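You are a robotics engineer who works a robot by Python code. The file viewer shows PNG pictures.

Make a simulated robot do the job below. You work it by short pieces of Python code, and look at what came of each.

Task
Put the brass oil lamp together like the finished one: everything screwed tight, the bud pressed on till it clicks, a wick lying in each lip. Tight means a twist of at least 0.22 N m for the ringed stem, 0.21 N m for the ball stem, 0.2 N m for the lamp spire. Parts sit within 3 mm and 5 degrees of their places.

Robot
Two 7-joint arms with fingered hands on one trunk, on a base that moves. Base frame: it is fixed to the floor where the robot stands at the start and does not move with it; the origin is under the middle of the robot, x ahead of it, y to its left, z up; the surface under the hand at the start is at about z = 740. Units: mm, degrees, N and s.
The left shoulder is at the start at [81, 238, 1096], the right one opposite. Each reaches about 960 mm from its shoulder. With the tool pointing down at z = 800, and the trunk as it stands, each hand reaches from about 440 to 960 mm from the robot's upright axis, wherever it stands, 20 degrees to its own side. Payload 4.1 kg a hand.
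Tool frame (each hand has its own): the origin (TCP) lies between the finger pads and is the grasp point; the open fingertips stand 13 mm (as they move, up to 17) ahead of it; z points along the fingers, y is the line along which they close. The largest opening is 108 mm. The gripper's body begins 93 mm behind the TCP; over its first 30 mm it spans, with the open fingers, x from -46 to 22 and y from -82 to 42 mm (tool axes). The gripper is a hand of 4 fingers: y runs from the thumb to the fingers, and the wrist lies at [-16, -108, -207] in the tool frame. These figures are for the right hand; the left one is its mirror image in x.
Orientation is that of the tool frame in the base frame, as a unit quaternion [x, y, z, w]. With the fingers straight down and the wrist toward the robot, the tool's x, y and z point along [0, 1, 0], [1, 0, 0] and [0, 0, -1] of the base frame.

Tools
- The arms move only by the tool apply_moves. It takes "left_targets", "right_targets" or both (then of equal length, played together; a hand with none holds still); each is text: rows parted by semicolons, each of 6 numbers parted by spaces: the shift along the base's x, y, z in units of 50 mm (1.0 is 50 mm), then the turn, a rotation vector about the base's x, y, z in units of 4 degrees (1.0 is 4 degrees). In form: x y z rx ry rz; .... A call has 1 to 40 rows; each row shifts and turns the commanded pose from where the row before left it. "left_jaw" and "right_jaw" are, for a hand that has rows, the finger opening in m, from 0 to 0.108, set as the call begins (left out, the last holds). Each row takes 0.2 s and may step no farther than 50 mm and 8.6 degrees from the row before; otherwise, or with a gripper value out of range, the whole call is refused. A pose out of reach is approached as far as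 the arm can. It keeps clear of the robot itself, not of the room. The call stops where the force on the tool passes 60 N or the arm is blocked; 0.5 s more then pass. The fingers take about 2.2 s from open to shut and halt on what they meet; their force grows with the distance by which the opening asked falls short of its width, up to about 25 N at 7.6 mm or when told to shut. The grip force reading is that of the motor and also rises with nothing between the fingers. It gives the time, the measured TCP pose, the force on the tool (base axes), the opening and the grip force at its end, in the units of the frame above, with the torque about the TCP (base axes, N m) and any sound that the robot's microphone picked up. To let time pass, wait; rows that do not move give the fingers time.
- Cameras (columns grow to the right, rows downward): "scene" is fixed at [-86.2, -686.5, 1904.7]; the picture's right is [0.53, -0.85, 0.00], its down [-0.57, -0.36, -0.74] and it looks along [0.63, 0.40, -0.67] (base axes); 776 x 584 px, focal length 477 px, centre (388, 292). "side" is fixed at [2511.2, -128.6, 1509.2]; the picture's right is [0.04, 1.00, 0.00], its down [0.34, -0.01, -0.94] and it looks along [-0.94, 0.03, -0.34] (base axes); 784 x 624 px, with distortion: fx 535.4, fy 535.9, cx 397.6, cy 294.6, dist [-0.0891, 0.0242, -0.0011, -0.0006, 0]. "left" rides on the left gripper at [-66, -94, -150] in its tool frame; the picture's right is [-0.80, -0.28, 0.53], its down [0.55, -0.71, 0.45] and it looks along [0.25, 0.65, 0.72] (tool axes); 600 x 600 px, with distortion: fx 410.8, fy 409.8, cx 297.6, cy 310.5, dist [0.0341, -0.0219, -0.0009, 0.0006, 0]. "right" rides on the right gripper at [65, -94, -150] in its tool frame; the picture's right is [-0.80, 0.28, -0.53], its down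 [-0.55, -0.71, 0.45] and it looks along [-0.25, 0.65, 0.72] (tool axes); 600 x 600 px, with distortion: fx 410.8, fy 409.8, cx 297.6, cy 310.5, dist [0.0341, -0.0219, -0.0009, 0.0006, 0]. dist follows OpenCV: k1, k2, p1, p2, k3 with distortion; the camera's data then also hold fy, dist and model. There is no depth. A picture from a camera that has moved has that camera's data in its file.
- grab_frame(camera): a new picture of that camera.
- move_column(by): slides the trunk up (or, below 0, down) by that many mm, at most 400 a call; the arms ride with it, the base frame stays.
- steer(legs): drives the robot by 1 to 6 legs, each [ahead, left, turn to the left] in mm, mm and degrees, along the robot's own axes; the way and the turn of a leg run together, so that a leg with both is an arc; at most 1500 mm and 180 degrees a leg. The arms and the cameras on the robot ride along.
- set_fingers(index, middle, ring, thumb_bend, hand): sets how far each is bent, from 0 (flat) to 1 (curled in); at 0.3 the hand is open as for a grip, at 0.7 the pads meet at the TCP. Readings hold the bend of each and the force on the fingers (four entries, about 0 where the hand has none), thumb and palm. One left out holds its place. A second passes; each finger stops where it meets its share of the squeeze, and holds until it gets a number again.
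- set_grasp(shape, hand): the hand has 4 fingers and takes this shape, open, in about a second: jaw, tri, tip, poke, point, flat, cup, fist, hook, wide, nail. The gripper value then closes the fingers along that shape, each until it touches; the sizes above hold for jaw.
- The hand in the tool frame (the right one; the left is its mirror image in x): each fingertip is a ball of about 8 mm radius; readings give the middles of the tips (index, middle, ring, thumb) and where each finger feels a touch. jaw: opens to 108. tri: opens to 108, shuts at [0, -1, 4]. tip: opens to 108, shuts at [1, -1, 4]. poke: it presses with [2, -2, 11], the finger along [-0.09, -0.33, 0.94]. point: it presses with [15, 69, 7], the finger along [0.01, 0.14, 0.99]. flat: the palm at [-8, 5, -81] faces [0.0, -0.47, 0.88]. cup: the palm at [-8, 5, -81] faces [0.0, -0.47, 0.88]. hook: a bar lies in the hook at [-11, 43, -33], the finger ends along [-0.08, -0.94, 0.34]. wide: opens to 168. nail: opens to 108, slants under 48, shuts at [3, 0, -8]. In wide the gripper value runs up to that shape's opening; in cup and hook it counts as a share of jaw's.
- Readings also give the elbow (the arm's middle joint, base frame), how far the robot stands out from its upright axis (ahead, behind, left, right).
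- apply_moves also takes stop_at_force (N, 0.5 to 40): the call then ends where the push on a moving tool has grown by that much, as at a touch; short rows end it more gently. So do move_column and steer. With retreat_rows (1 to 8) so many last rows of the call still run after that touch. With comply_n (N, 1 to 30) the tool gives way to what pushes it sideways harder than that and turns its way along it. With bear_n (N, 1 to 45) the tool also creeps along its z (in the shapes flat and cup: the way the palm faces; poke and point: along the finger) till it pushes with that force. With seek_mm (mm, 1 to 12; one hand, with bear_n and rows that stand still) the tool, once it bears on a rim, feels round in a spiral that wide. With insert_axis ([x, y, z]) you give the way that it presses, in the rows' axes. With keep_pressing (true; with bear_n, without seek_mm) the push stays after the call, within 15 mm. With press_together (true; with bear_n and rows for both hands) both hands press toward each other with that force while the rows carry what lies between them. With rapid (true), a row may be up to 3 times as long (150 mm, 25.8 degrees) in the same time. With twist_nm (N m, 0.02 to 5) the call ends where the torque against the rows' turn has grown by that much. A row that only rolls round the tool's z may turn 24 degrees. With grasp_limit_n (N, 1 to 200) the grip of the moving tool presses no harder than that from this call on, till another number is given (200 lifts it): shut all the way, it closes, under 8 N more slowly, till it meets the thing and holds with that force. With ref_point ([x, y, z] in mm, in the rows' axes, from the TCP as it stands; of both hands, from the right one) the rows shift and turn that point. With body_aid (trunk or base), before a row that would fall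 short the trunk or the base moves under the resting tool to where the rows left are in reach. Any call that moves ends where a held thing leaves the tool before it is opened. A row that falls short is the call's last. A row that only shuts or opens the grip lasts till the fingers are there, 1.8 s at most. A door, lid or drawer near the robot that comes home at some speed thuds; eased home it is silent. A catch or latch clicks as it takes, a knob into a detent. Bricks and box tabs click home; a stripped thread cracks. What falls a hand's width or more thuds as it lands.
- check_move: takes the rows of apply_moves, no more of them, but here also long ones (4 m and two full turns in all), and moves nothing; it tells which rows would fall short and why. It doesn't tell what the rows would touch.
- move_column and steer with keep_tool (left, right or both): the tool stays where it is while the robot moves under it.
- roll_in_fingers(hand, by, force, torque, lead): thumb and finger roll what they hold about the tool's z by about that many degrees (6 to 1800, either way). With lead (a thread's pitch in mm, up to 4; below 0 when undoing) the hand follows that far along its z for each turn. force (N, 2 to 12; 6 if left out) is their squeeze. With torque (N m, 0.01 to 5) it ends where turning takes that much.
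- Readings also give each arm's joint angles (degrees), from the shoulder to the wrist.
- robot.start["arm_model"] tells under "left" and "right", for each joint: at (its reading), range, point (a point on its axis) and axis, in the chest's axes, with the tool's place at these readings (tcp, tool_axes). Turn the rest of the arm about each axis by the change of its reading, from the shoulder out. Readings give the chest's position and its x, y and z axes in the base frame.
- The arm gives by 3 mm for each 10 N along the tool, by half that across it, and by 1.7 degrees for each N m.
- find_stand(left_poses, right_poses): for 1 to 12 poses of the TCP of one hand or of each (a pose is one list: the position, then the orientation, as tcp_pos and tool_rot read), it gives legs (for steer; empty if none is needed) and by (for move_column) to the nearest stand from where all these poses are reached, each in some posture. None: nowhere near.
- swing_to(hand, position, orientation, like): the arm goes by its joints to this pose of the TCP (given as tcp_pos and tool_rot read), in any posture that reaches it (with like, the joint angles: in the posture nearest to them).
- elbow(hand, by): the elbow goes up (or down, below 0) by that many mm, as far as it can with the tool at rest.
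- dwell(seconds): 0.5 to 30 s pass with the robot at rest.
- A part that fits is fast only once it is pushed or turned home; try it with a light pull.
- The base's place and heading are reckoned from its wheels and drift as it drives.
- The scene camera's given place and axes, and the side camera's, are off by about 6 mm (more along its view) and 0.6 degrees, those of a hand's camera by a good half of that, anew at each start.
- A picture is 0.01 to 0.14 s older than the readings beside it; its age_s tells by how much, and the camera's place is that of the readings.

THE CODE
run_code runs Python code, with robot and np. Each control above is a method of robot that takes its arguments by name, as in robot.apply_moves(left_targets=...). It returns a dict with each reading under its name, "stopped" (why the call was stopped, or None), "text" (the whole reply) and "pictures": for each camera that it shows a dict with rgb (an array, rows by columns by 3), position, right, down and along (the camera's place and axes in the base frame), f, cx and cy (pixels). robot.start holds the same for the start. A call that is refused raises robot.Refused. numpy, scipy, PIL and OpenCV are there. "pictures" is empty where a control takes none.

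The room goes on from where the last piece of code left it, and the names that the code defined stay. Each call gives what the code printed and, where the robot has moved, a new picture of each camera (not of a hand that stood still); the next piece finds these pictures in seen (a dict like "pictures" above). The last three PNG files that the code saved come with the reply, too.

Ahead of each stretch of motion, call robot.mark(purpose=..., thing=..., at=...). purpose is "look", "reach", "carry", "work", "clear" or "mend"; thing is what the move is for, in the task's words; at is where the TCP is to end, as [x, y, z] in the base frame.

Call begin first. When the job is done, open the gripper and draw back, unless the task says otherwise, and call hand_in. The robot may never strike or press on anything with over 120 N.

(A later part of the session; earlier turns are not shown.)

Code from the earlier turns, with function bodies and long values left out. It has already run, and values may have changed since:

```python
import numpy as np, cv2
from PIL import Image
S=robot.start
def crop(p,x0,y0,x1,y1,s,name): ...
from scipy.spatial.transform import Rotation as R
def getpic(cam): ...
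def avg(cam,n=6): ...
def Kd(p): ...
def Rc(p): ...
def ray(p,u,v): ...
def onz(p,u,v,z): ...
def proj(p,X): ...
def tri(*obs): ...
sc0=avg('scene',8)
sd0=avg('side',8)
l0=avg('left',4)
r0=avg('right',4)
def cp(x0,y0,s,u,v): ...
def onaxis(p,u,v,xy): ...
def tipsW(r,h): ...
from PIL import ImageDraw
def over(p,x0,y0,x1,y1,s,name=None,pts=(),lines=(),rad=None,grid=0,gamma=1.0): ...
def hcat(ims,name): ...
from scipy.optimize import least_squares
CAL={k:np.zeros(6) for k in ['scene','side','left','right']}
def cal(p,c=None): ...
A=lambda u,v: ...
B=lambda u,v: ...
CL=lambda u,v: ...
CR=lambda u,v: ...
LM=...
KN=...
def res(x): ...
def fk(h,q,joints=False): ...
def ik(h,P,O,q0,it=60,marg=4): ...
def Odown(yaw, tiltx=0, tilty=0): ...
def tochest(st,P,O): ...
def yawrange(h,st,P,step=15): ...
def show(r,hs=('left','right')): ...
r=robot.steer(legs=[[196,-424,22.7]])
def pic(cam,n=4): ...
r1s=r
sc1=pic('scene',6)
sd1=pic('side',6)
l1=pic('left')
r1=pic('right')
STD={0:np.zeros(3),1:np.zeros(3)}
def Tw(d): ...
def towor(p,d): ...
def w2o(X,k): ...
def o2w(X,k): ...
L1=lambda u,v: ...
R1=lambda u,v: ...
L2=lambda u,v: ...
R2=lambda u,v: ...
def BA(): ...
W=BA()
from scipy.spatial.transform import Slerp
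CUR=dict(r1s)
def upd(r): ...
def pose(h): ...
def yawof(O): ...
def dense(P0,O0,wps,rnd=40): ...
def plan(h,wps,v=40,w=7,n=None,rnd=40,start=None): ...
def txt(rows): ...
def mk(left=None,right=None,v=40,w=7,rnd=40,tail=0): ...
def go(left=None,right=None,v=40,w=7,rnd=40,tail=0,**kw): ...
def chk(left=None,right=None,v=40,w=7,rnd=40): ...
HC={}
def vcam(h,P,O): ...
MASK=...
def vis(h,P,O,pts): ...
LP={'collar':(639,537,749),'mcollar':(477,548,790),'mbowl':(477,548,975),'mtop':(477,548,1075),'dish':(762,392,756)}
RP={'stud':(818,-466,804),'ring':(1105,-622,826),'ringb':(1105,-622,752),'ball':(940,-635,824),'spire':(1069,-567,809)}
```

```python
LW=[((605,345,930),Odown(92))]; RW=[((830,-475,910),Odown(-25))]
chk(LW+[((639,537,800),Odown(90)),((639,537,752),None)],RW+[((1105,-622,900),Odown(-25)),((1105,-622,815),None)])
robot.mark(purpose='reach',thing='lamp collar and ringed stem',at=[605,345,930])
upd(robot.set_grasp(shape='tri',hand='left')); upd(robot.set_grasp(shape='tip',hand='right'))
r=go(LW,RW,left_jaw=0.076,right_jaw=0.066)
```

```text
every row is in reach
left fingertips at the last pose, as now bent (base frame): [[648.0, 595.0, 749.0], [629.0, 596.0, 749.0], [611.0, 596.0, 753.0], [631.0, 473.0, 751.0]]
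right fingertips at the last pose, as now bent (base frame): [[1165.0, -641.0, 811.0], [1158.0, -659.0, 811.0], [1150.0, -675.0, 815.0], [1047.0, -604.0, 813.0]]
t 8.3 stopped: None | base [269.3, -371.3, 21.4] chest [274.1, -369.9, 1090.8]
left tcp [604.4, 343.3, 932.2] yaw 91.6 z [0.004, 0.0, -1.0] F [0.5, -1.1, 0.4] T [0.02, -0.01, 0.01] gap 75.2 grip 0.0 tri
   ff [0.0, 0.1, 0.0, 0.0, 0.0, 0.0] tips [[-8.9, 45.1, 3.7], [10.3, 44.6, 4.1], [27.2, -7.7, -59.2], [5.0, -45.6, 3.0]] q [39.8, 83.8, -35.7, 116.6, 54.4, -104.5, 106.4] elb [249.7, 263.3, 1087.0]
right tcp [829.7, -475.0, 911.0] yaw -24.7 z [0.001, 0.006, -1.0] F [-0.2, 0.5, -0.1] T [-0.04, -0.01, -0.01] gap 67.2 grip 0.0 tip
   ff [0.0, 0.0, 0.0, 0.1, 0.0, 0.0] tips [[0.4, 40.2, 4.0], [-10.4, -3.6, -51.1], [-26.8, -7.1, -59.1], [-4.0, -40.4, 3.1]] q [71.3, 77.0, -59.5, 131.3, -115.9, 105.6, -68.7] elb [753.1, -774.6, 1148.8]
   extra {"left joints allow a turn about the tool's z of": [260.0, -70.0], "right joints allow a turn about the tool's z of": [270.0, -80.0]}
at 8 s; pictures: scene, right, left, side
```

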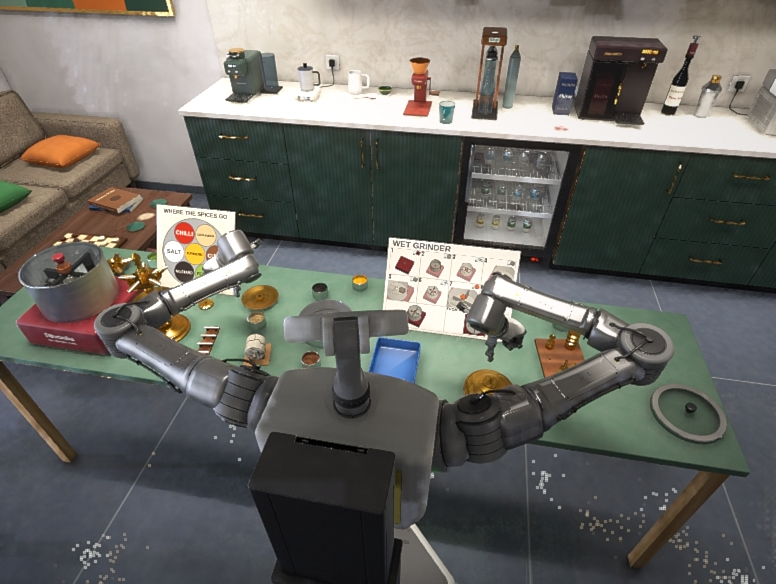

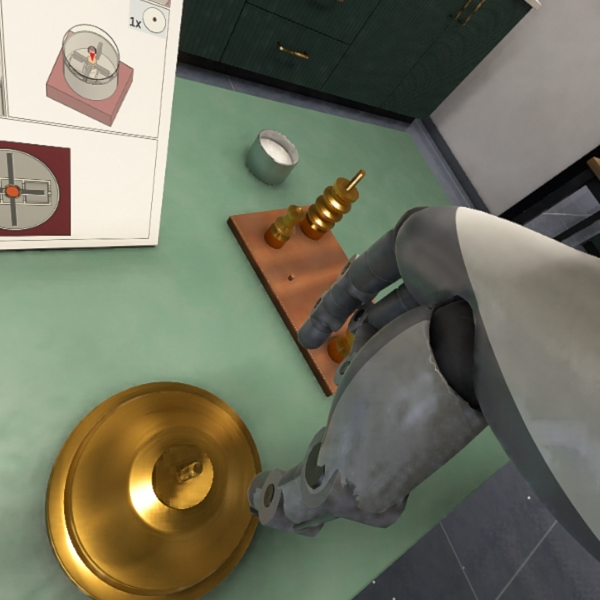

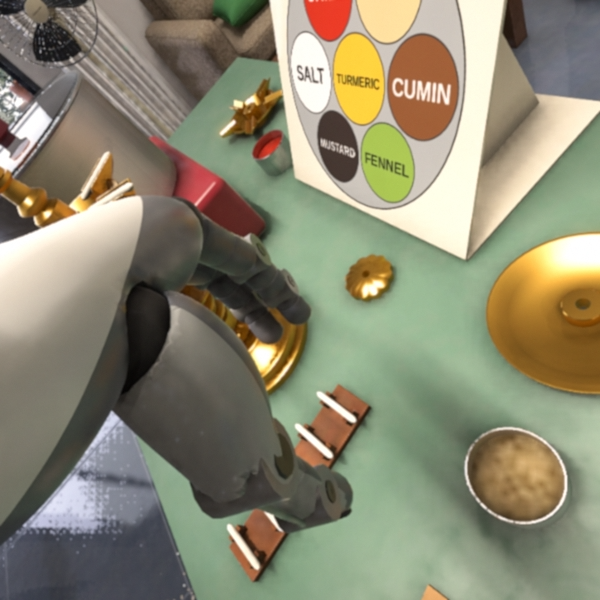

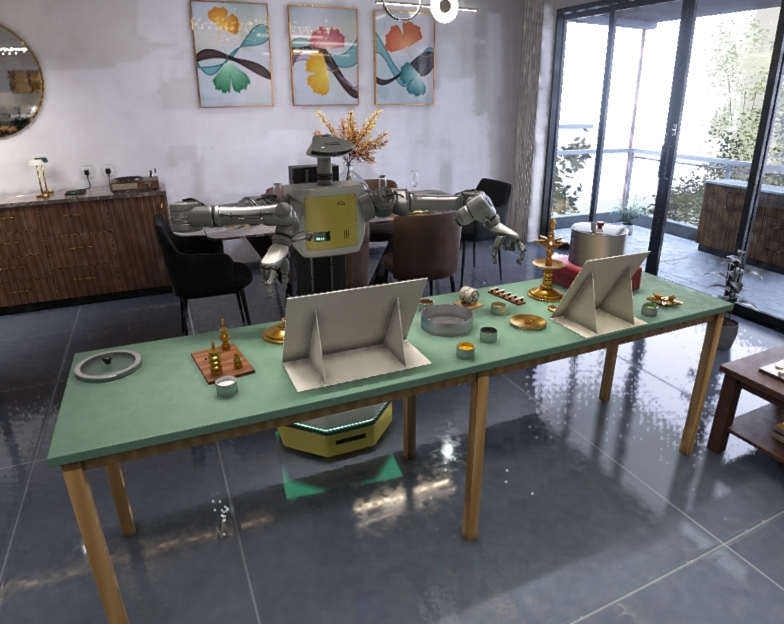

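```python
ST=1
def pic(cam,n=4):
    p=avg(cam,n); p['cam']=cam; p['st']=ST if cam in('left','right') else 0
    if cam in('left','right'): p['tcp']=pose(cam); p['tips']=np.array(CUR[cam+'_fingertips'])
    return p
l2=pic('left'); r2=pic('right')
O1=lambda n:w2o(W[n],ST)
hcat([over(cal(l2),335,240,405,310,9,grid=10,pts=[O1('collarhole')]),over(cal(l2),0,130,160,240,5,grid=10)],'a.png')
hcat([over(cal(r2),120,430,230,540,6.5,grid=10,pts=[O1('studtop')]),over(cal(r2),220,155,380,290,4.8,grid=10,pts=[O1('ringtop'),O1('spiretop'),O1('bc1')])],'b.png')
hcat([over(cal(l2),280,370,390,480,6,grid=10,pts=[O1('w0a'),O1('w0b')]),over(cal(l2),450,80,600,340,3,grid=20,pts=[O1('dishhole'),O1('s2corner'),O1('s2back')]),over(cal(l2),210,65,300,185,5,grid=10)],'c.png')
```

```text
at 8 s; pictures: a.png, b.png, c.png
```

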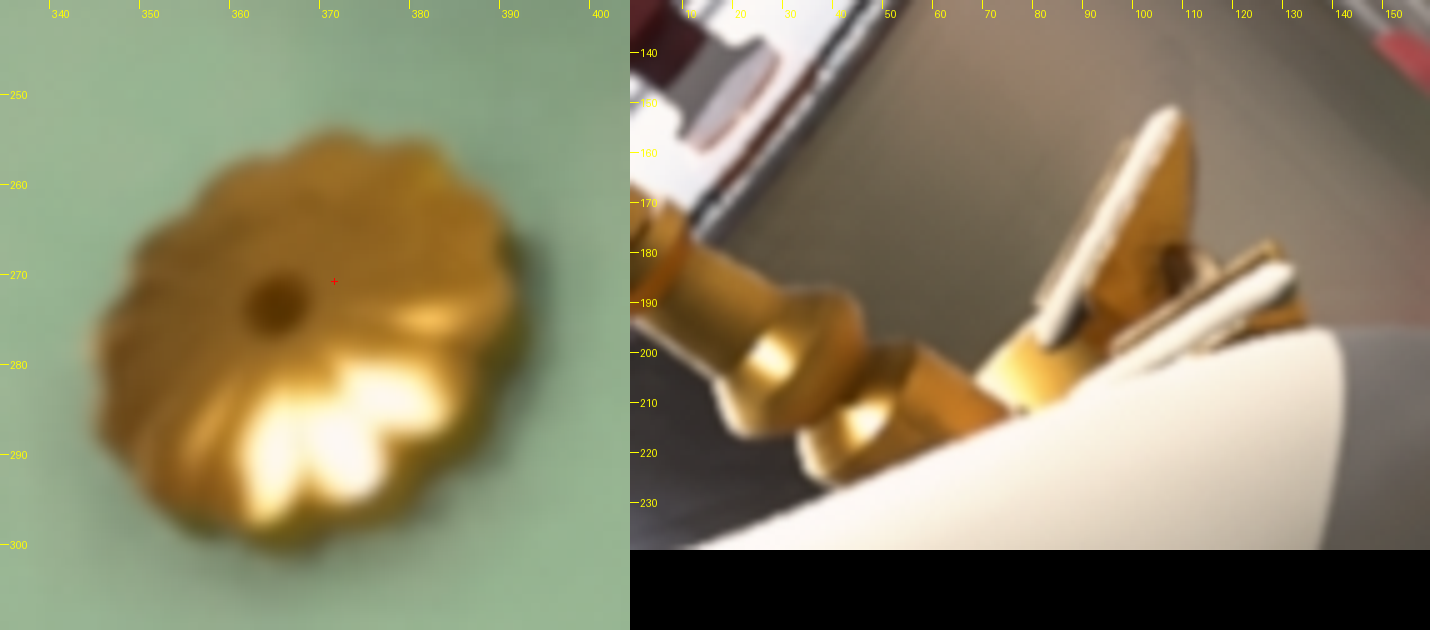

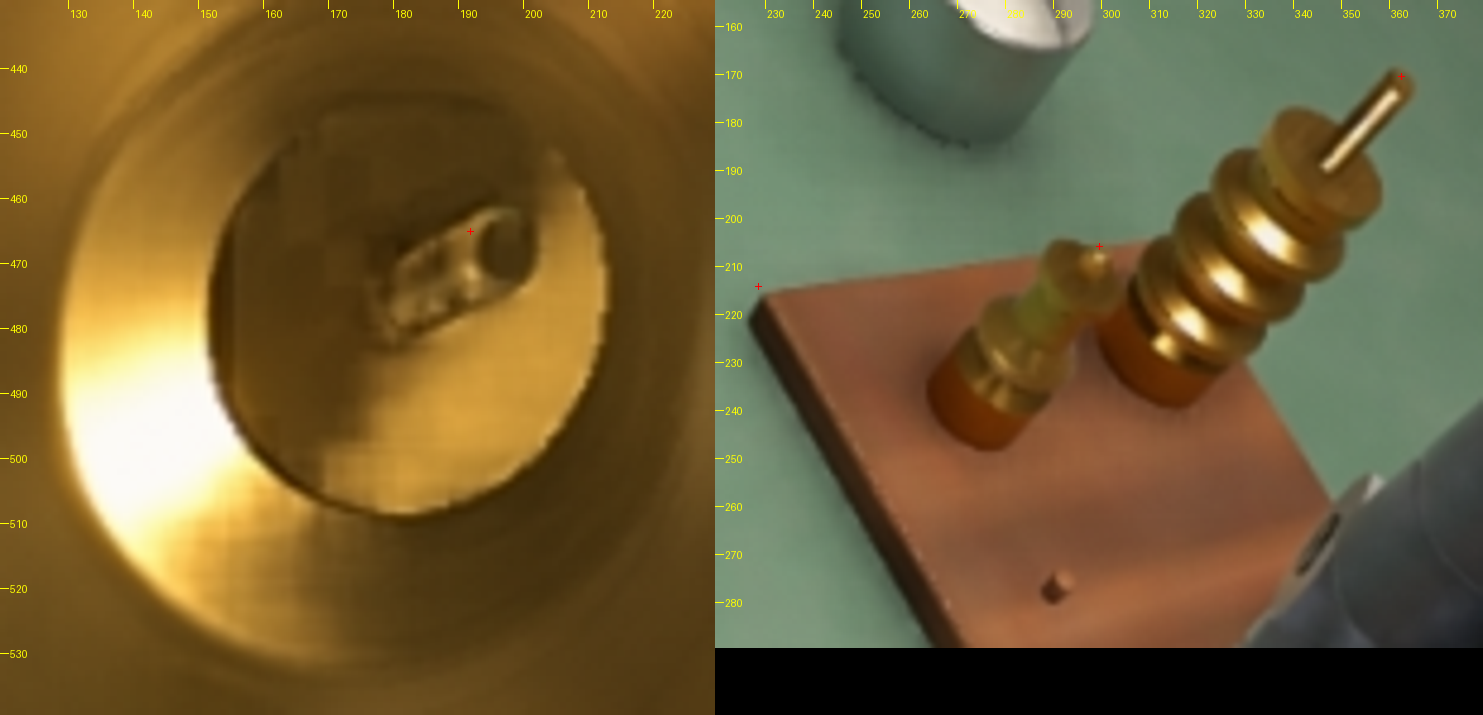

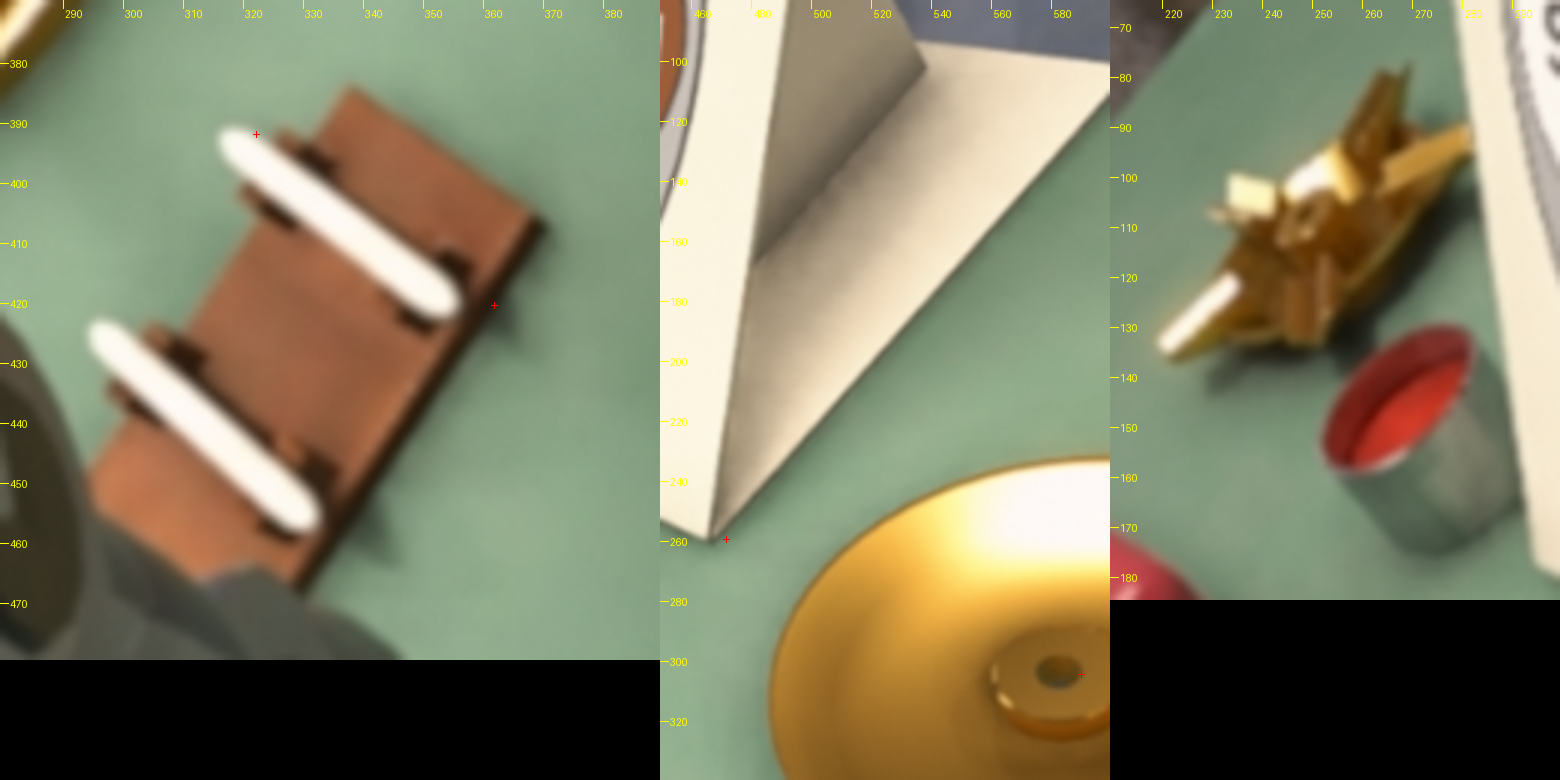

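```python
LM['collarhole']+=[(l2,*cp(335,240,9,277,305))]
LM['dishhole']+=[(l2,*cp(450,80,3,1058-660,671))]
LM['s2corner']+=[(l2,*cp(450,80,3,709-660,541))]
LM['w0a']+=[(l2,*cp(280,370,6,455,311))]; LM['w0b']+=[(l2,*cp(280,370,6,223,134))]
LM['cori']+=[(l2,516.5,475.7)]
LM['studtop']+=[(r2,*cp(120,430,6.5,506,246))]
RB=lambda u,v:cp(220,155,4.8,u-715,v)
LM['ringtop']+=[(r2,*RB(1402,80))]; LM['spiretop']+=[(r2,*RB(1100,257))]; LM['bc1']+=[(r2,*RB(764,293))]
LM['peg']=[(r2,*RB(1064,582)),(r1,*R1(922,529))]
LM['rackc']=[(l2,*cp(280,370,6,352,86)),(l1,*L1(421,566)),(l0,*cp(150,230,2.4,583,648))]
LM['rackd']=[(l2,*cp(280,370,6,538,212)),(l1,*L1(556,461)),(l0,*cp(150,230,2.4,636,561))]
W=BA()
def wc(p): return towor(cal(p),STD[p['st']])
for n in W: print(n,W[n],'odo',w2o(W[n],1),[ (p['cam'][0:2]+str(p['st']),np.round(proj(wc(p),W[n])[0]-[u,v],1).tolist()) for p,u,v in LM[n] if p['cam'] in('left','right')])
```

```text
cost 29.65609419221748
scene [1.67, -2.62, 14.42, 0.57, -0.48, -0.07]
side [-2.5, 3.48, 12.08, -0.12, 0.04, -0.04]
left [0.05, -0.84, -1.62, -0.65, -0.22, 0.14]
right [-0.31, -1.13, 0.1, -0.01, 0.09, 0.5]
stand 1 [-1.8, 9.14, 0.57]
turm [998.6 135.7 777.2] odo [1002.6  123.5  777.2] [('le0', [0.0, -1.4]), ('ri0', [-0.1, -0.1]), ('le1', [-0.5, 1.3]), ('ri1', [0.4, 0.2])]
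must [884.  231.1 776.8] odo [889.  220.1 776.8] [('le0', [-0.0, -0.4]), ('ri0', [-0.1, 0.1]), ('le1', [-0.2, 0.2])]
cori [651.1 314.1 775.3] odo [657.  305.5 775.3] [('le0', [0.2, -0.4]), ('le1', [-0.2, -0.2])]
cumin [609.5  46.2 777.1] odo [612.7  37.9 777.1] [('ri0', [0.0, 0.0])]
dishhole [752.4 403.1 757. ] odo [759.1 393.4 757. ] [('le0', [-0.8, 0.1]), ('le1', [0.2, 0.4])]
s2corner [710.1 498.  744.7] odo [717.7 488.7 744.7] [('le0', [0.1, 0.1]), ('le1', [0.2, -0.1])]
s2back [888.9 571.9 743.1] odo [897.3 560.8 743.1] []
s1corner [869.7 -43.5 741.8] odo [872.  -54.4 741.8] [('ri0', [-0.7, 0.3]), ('ri1', [0.3, -0.0])]
s1back [1045.2   27.2  742.7] odo [1048.1   14.6  742.7] [('ri0', [-0.0, -0.6]), ('le1', [0.3, 0.2])]
w0a [559.7 399.8 763.2] odo [566.4 392.  763.2] [('le0', [0.9, 0.1]), ('le1', [-0.3, 0.0]), ('le1', [0.3, -0.3])]
w0b [533.6 442.8 762.6] odo [540.7 435.3 762.6] [('le0', [0.0, 0.1]), ('le1', [-0.2, 0.0]), ('le1', [0.2, 0.1])]
ringtop [1108.8 -609.   850.8] odo [1105.4 -622.2  850.8] [('ri1', [0.1, 0.0])]
balltop [ 943.8 -624.9  854.9] odo [ 940.3 -636.4  854.9] []
spiretop [1070.9 -554.7  807.1] odo [1068.1 -567.5  807.1] [('ri1', [-0.2, 0.1]), ('ri1', [0.3, -0.3])]
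studtop [ 818.3 -458.5  804. ] odo [ 816.4 -468.8  804. ] [('ri1', [-0.1, -0.0])]
bc1 [1087.  -502.9  748. ] odo [1084.7 -515.9  748. ] [('ri1', [0.3, 0.1]), ('ri1', [-0.2, 0.1])]
bc2 [ 898.2 -613.1  749.7] odo [ 894.7 -624.2  749.7] []
bc3 [ 970.2 -730.6  749. ] odo [ 965.6 -742.4  749. ] []
mdish [466.7 554.3 880.4] odo [474.9 547.5 880.4] []
collarhole [624.4 537.6 759.1] odo [632.5 529.1 759.1] [('le1', [-0.1, 0.3]), ('le1', [0.2, -0.1])]
peg [1025.7 -573.7  754.1] odo [1022.6 -586.1  754.1] [('ri1', [0.1, -0.3]), ('ri1', [-0.2, 0.2])]
rackc [551.7 446.4 749.8] odo [558.8 438.7 749.8] [('le1', [-0.1, 0.1]), ('le1', [0.1, -0.1]), ('le0', [-0.1, 0.0])]
rackd [571.5 414.  747.7] odo [578.4 406.1 747.7] [('le1', [-0.1, 0.2]), ('le1', [0.3, 0.2]), ('le0', [-0.8, -0.1])]
at 8 s; pictures: none, as the robot has not moved
```

```python
def rect(p,O,ex,ey,xr,yr,s,name=None,step=10,gamma=1.0,marks=(),circ=()):
    xs=np.arange(xr[0],xr[1],1/s); ys=np.arange(yr[1],yr[0],-1/s); gx,gy=np.meshgrid(xs,ys)
    X=np.array(O,float)+gx[...,None]*np.array(ex)+gy[...,None]*np.array(ey)
    Y=(X-np.array(p['position']))@Rc(p).T; K,d=Kd(p); x=Y[...,0]/Y[...,2]; y=Y[...,1]/Y[...,2]; r2_=x*x+y*y
    f=1+d[0]*r2_+d[1]*r2_**2; xd=x*f+2*d[2]*x*y+d[3]*(r2_+2*x*x); yd=y*f+d[2]*(r2_+2*y*y)+2*d[3]*x*y
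    a=np.asarray(p['rgb']).astype('uint8')
    if gamma!=1: a=(255*(a/255.)**gamma).astype('uint8')
    im=Image.fromarray(cv2.remap(a,(K[0,0]*xd+K[0,2]).astype('float32'),(K[1,1]*yd+K[1,2]).astype('float32'),cv2.INTER_CUBIC)); dr=ImageDraw.Draw(im)
    T=lambda u,v:((u-xr[0])*s,(yr[1]-v)*s)
    for u in np.arange(np.ceil(xr[0]/step)*step,xr[1],step):
        dr.text((T(u,0)[0]+2,2),'%g'%u,fill=(255,255,0))
        for v in np.arange(np.ceil(yr[0]/step)*step,yr[1],step):
            q=T(u,v); dr.line([q[0]-2,q[1],q[0]+2,q[1]],fill=(0,255,255)); dr.line([q[0],q[1]-2,q[0],q[1]+2],fill=(0,255,255))
    for v in np.arange(np.ceil(yr[0]/step)*step,yr[1],step): dr.text((2,T(0,v)[1]-5),'%g'%v,fill=(255,255,0))
    for u,v in marks:
        q=T(u,v); dr.line([q[0]-6,q[1],q[0]+6,q[1]],fill=(255,0,0)); dr.line([q[0],q[1]-6,q[0],q[1]+6],fill=(255,0,0))
    for u,v,rr in circ:
        q=T(u,v); dr.ellipse([q[0]-rr*s,q[1]-rr*s,q[0]+rr*s,q[1]+rr*s],outline=(255,0,255))
    if name: im.save(name)
    return im
def sidev(p,xy,zr,hw=30,s=6,**k):
    d=np.array(xy[:2],float)-p['position'][:2]; d/=np.linalg.norm(d)
    return rect(p,(xy[0],xy[1],0),(d[1],-d[0],0),(0,0,1),(-hw,hw),zr,s,**k)
def topv(p,xy,z,hw=40,s=6,**k):
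    return rect(p,(0,0,z),(1,0,0),(0,1,0),(xy[0]-hw,xy[0]+hw),(xy[1]-hw,xy[1]+hw),s,**k)
hcat([sidev(cal(r2),O1('ringtop'),(730,865),s=6.5),sidev(cal(r2),O1('spiretop'),(730,865),s=6.5),sidev(cal(l2),O1('mdish'),(940,1075),hw=45,s=6.5)],'a.png')
hcat([topv(cal(r2),O1('studtop'),744,hw=90,s=4),sidev(cal(r2),O1('studtop'),(700,860),hw=80,s=4.5)],'b.png')
```

```text
at 8 s; pictures: a.png, b.png
```

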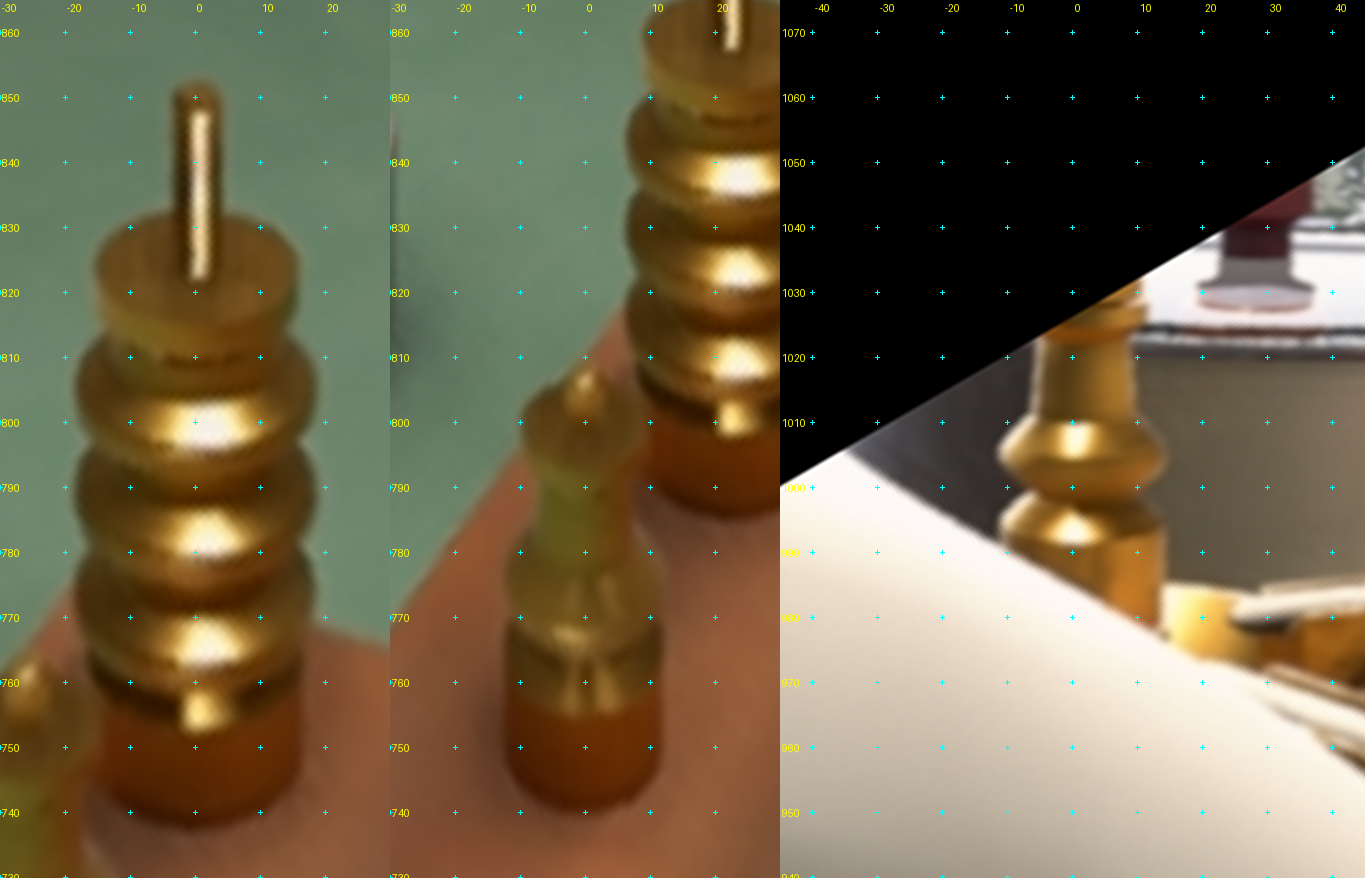

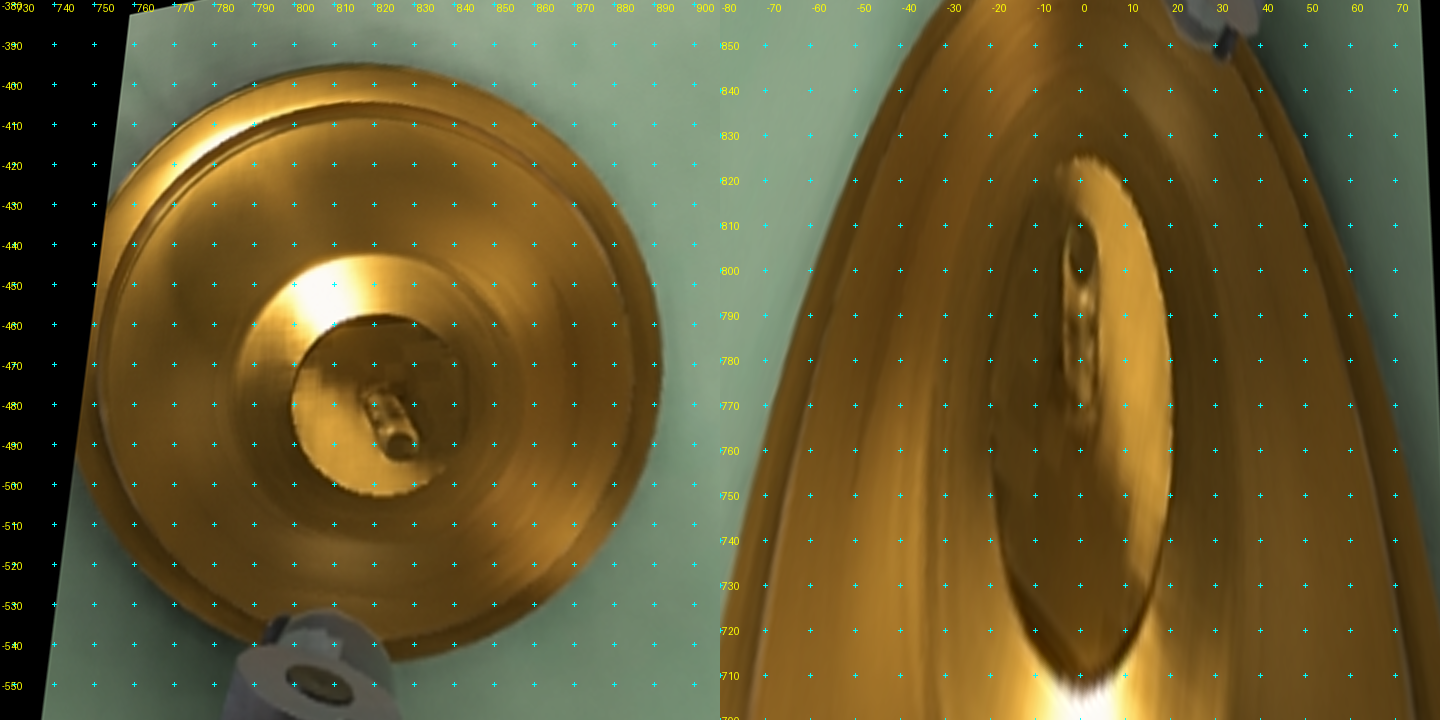

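```python
robot.mark(purpose='reach',thing='lamp collar and ringed stem',at=[634,529,795])
r=go([((628,490,860),Odown(90)),((634,529,795),Odown(90))],[((1060,-600,920),Odown(-25)),((1105,-621,872),Odown(-25))])
l3=pic('left'); r3=pic('right')
hcat([over(cal(l3),260,320,420,500,4.5,grid=10,pts=[O1('collarhole')]),over(cal(r3),160,350,340,530,4.5,grid=10,pts=[O1('ringtop')])],'a.png')
```

```text
t 10.9 stopped: None | base [269.3, -371.3, 21.4] chest [275.2, -368.4, 1093.0]
left tcp [634.3, 527.5, 793.9] yaw 90.2 z [-0.006, 0.002, -1.0] F [-0.5, -0.6, -0.8] T [-0.03, -0.02, -0.02] gap 75.2 grip 0.0 tri
   ff [0.0, 0.1, 0.1, 0.0, 0.1, 0.0] tips [[-8.9, 45.1, 3.7], [10.3, 44.6, 4.1], [27.2, -7.7, -59.2], [5.0, -45.6, 3.0]] q [41.8, 69.3, -45.2, 70.6, 43.0, -74.8, 83.1] elb [319.5, 252.6, 1016.7]
right tcp [1106.7, -624.1, 873.1] yaw -25.2 z [0.0, -0.004, -1.0] F [0.2, -0.1, -0.5] T [0.0, -0.02, -0.01] gap 67.2 grip 0.0 tip
   ff [0.0, 0.1, 0.1, 0.0, 0.0, 0.0] tips [[0.4, 40.2, 4.0], [-10.4, -3.6, -51.1], [-26.8, -7.1, -59.1], [-4.0, -40.4, 3.1]] q [64.1, 79.1, -62.5, 78.2, -119.4, 70.3, -113.7] elb [738.4, -799.2, 1128.6]
   extra {"left joints allow a turn about the tool's z of": [90.0, -50.0], "right joints allow a turn about the tool's z of": [100.0, -40.0]}
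at 11 s; pictures: scene, right, left, side, a.png
```

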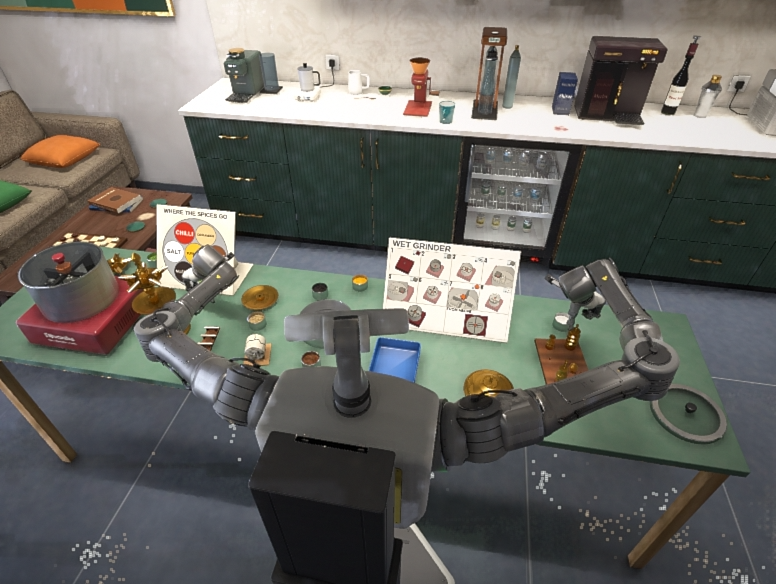

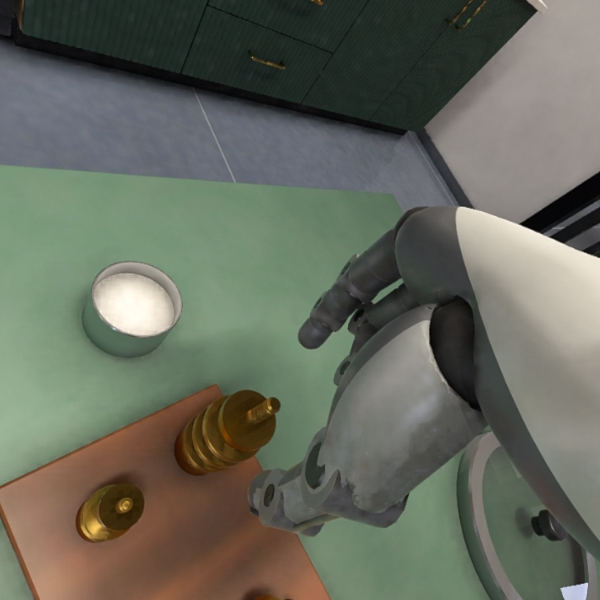

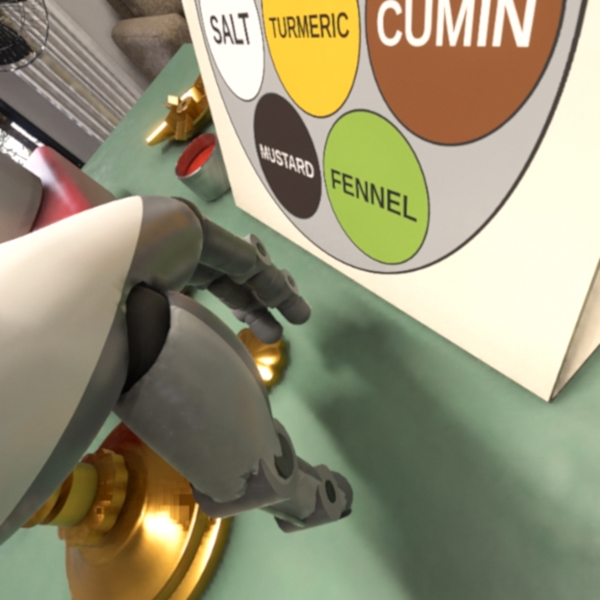

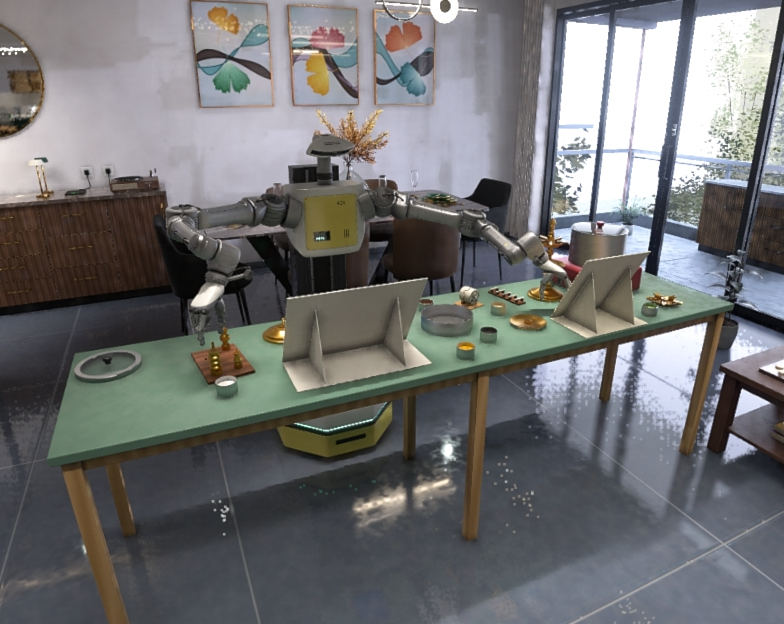

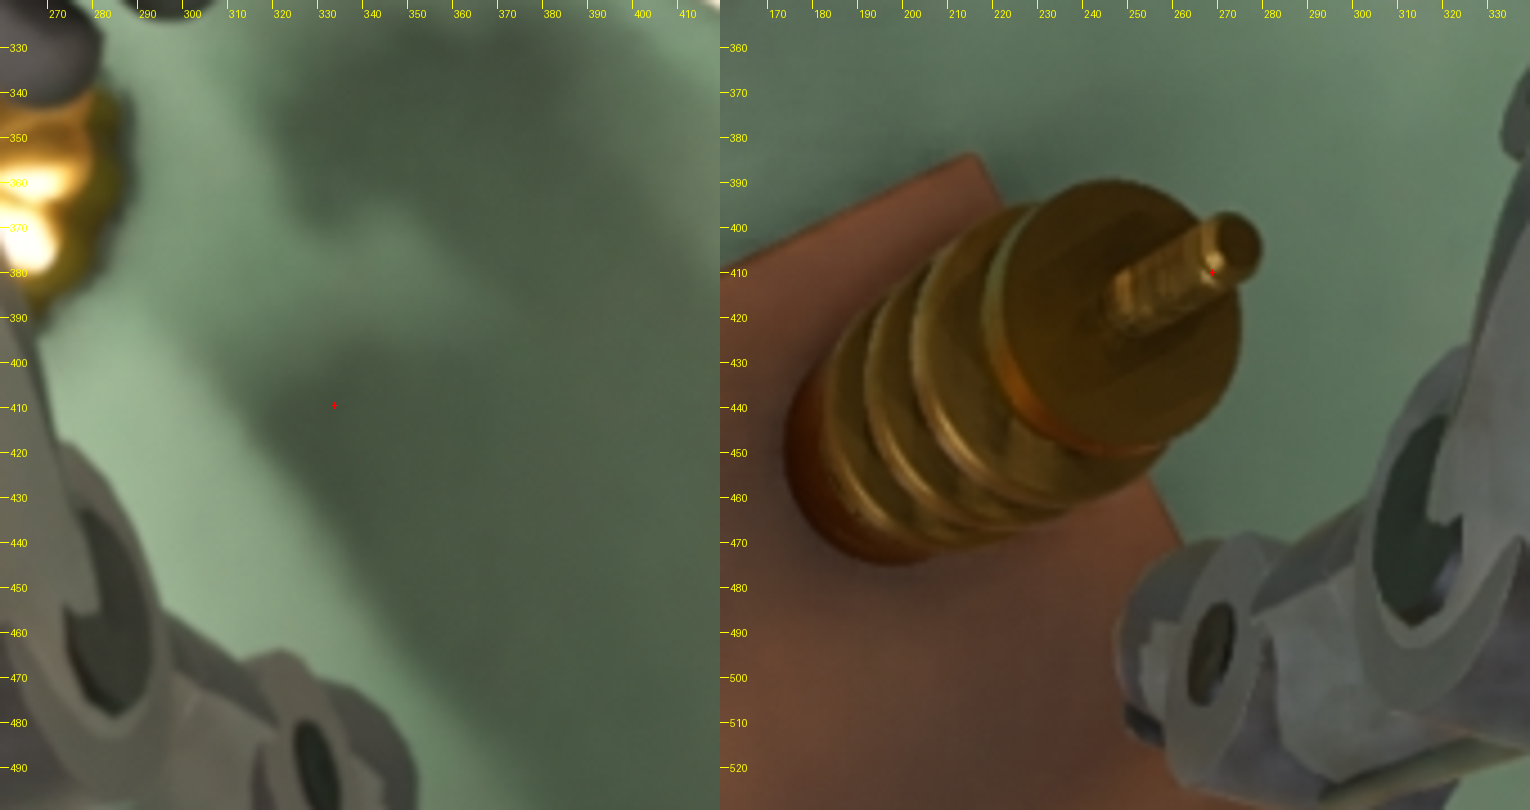

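```python
sc2=pic('scene');sd2=pic('side')
print(l3['position'],l3['along'],l3['tcp'][0], 'virtual',vcam('left',*pose('left'))['position'])
over(cal(l3),0,0,600,600,1.8,'a.png',grid=50,pts=[O1('collarhole'),O1('s2corner'),(475,547.5,790)])
hcat([over(sc2,160,240,260,340,7,grid=10),over(sd2,500,230,600,330,7,grid=10)],'b.png')
print(onz(cal(l3),252,357,750),onz(cal(l3),549,402,744))
```

```text
[701.8 433.9 944.5] [-0.3  0.6 -0.7] [634.3 527.5 793.9] virtual [704.  432.1 945.7]
[587.8 597.6 750. ] [719.2 489.3 744. ]
at 11 s; pictures: a.png, b.png
```

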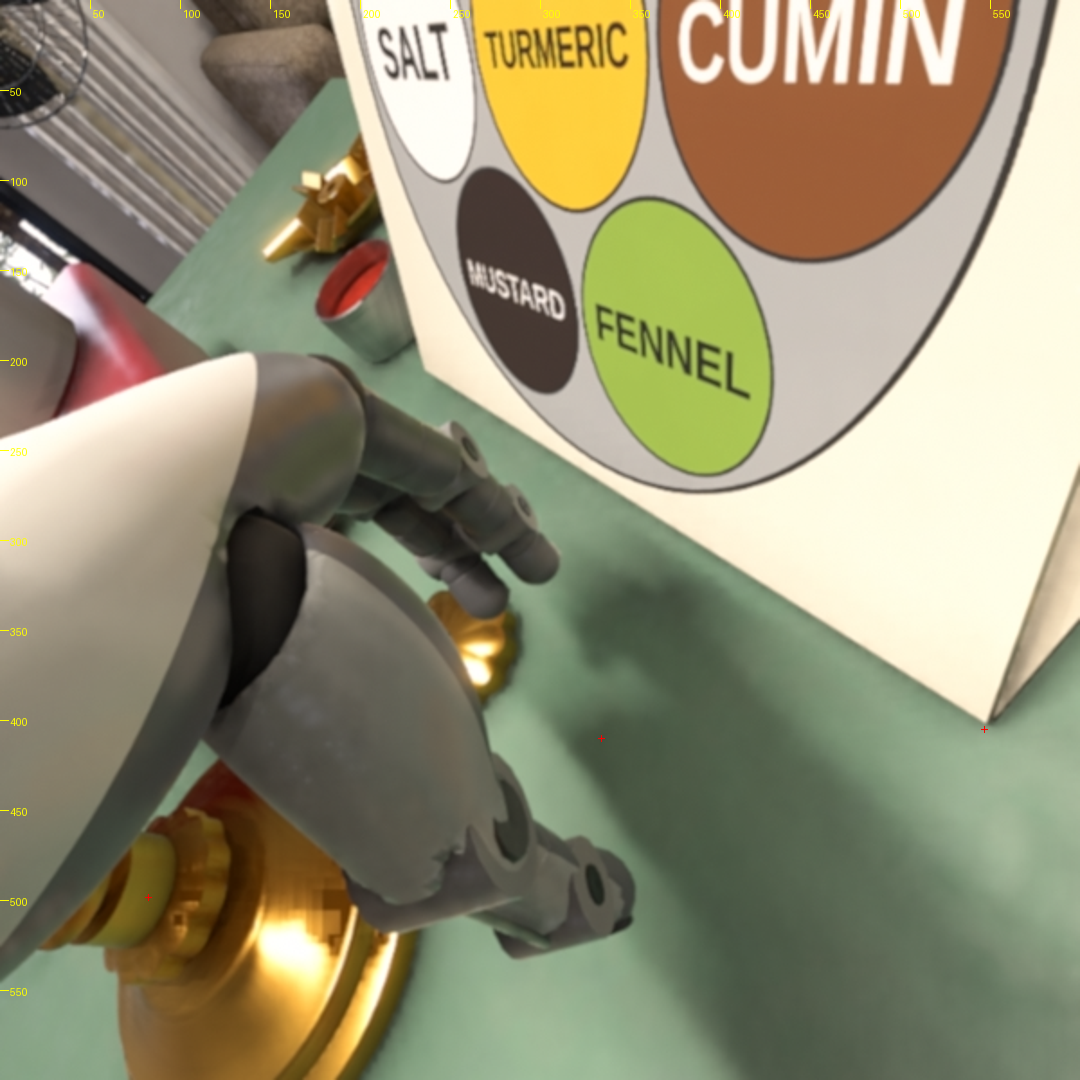

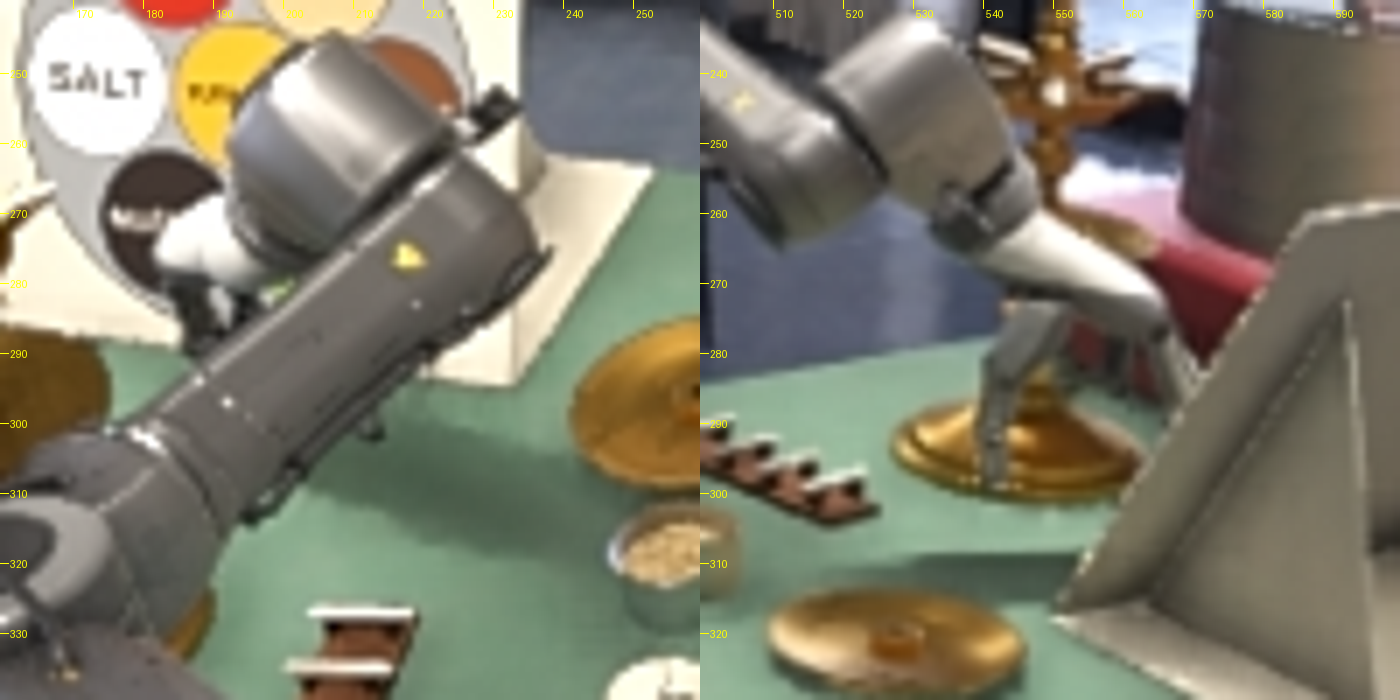

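```python
hcat([topv(cal(l3),(590,597),746,hw=45,s=8,circ=[(590,597,26.5)]),topv(cal(l2),(633,529),746,hw=45,s=8,circ=[(633,529,26.5)])],'a.png')
hcat([sidev(cal(l3),(475,547.5),(735,830),hw=60,s=7),over(cal(r3),60,470,160,560,7,grid=10,pts=[O1('spiretop')])],'b.png')
```

```text
at 11 s; pictures: a.png, b.png
```

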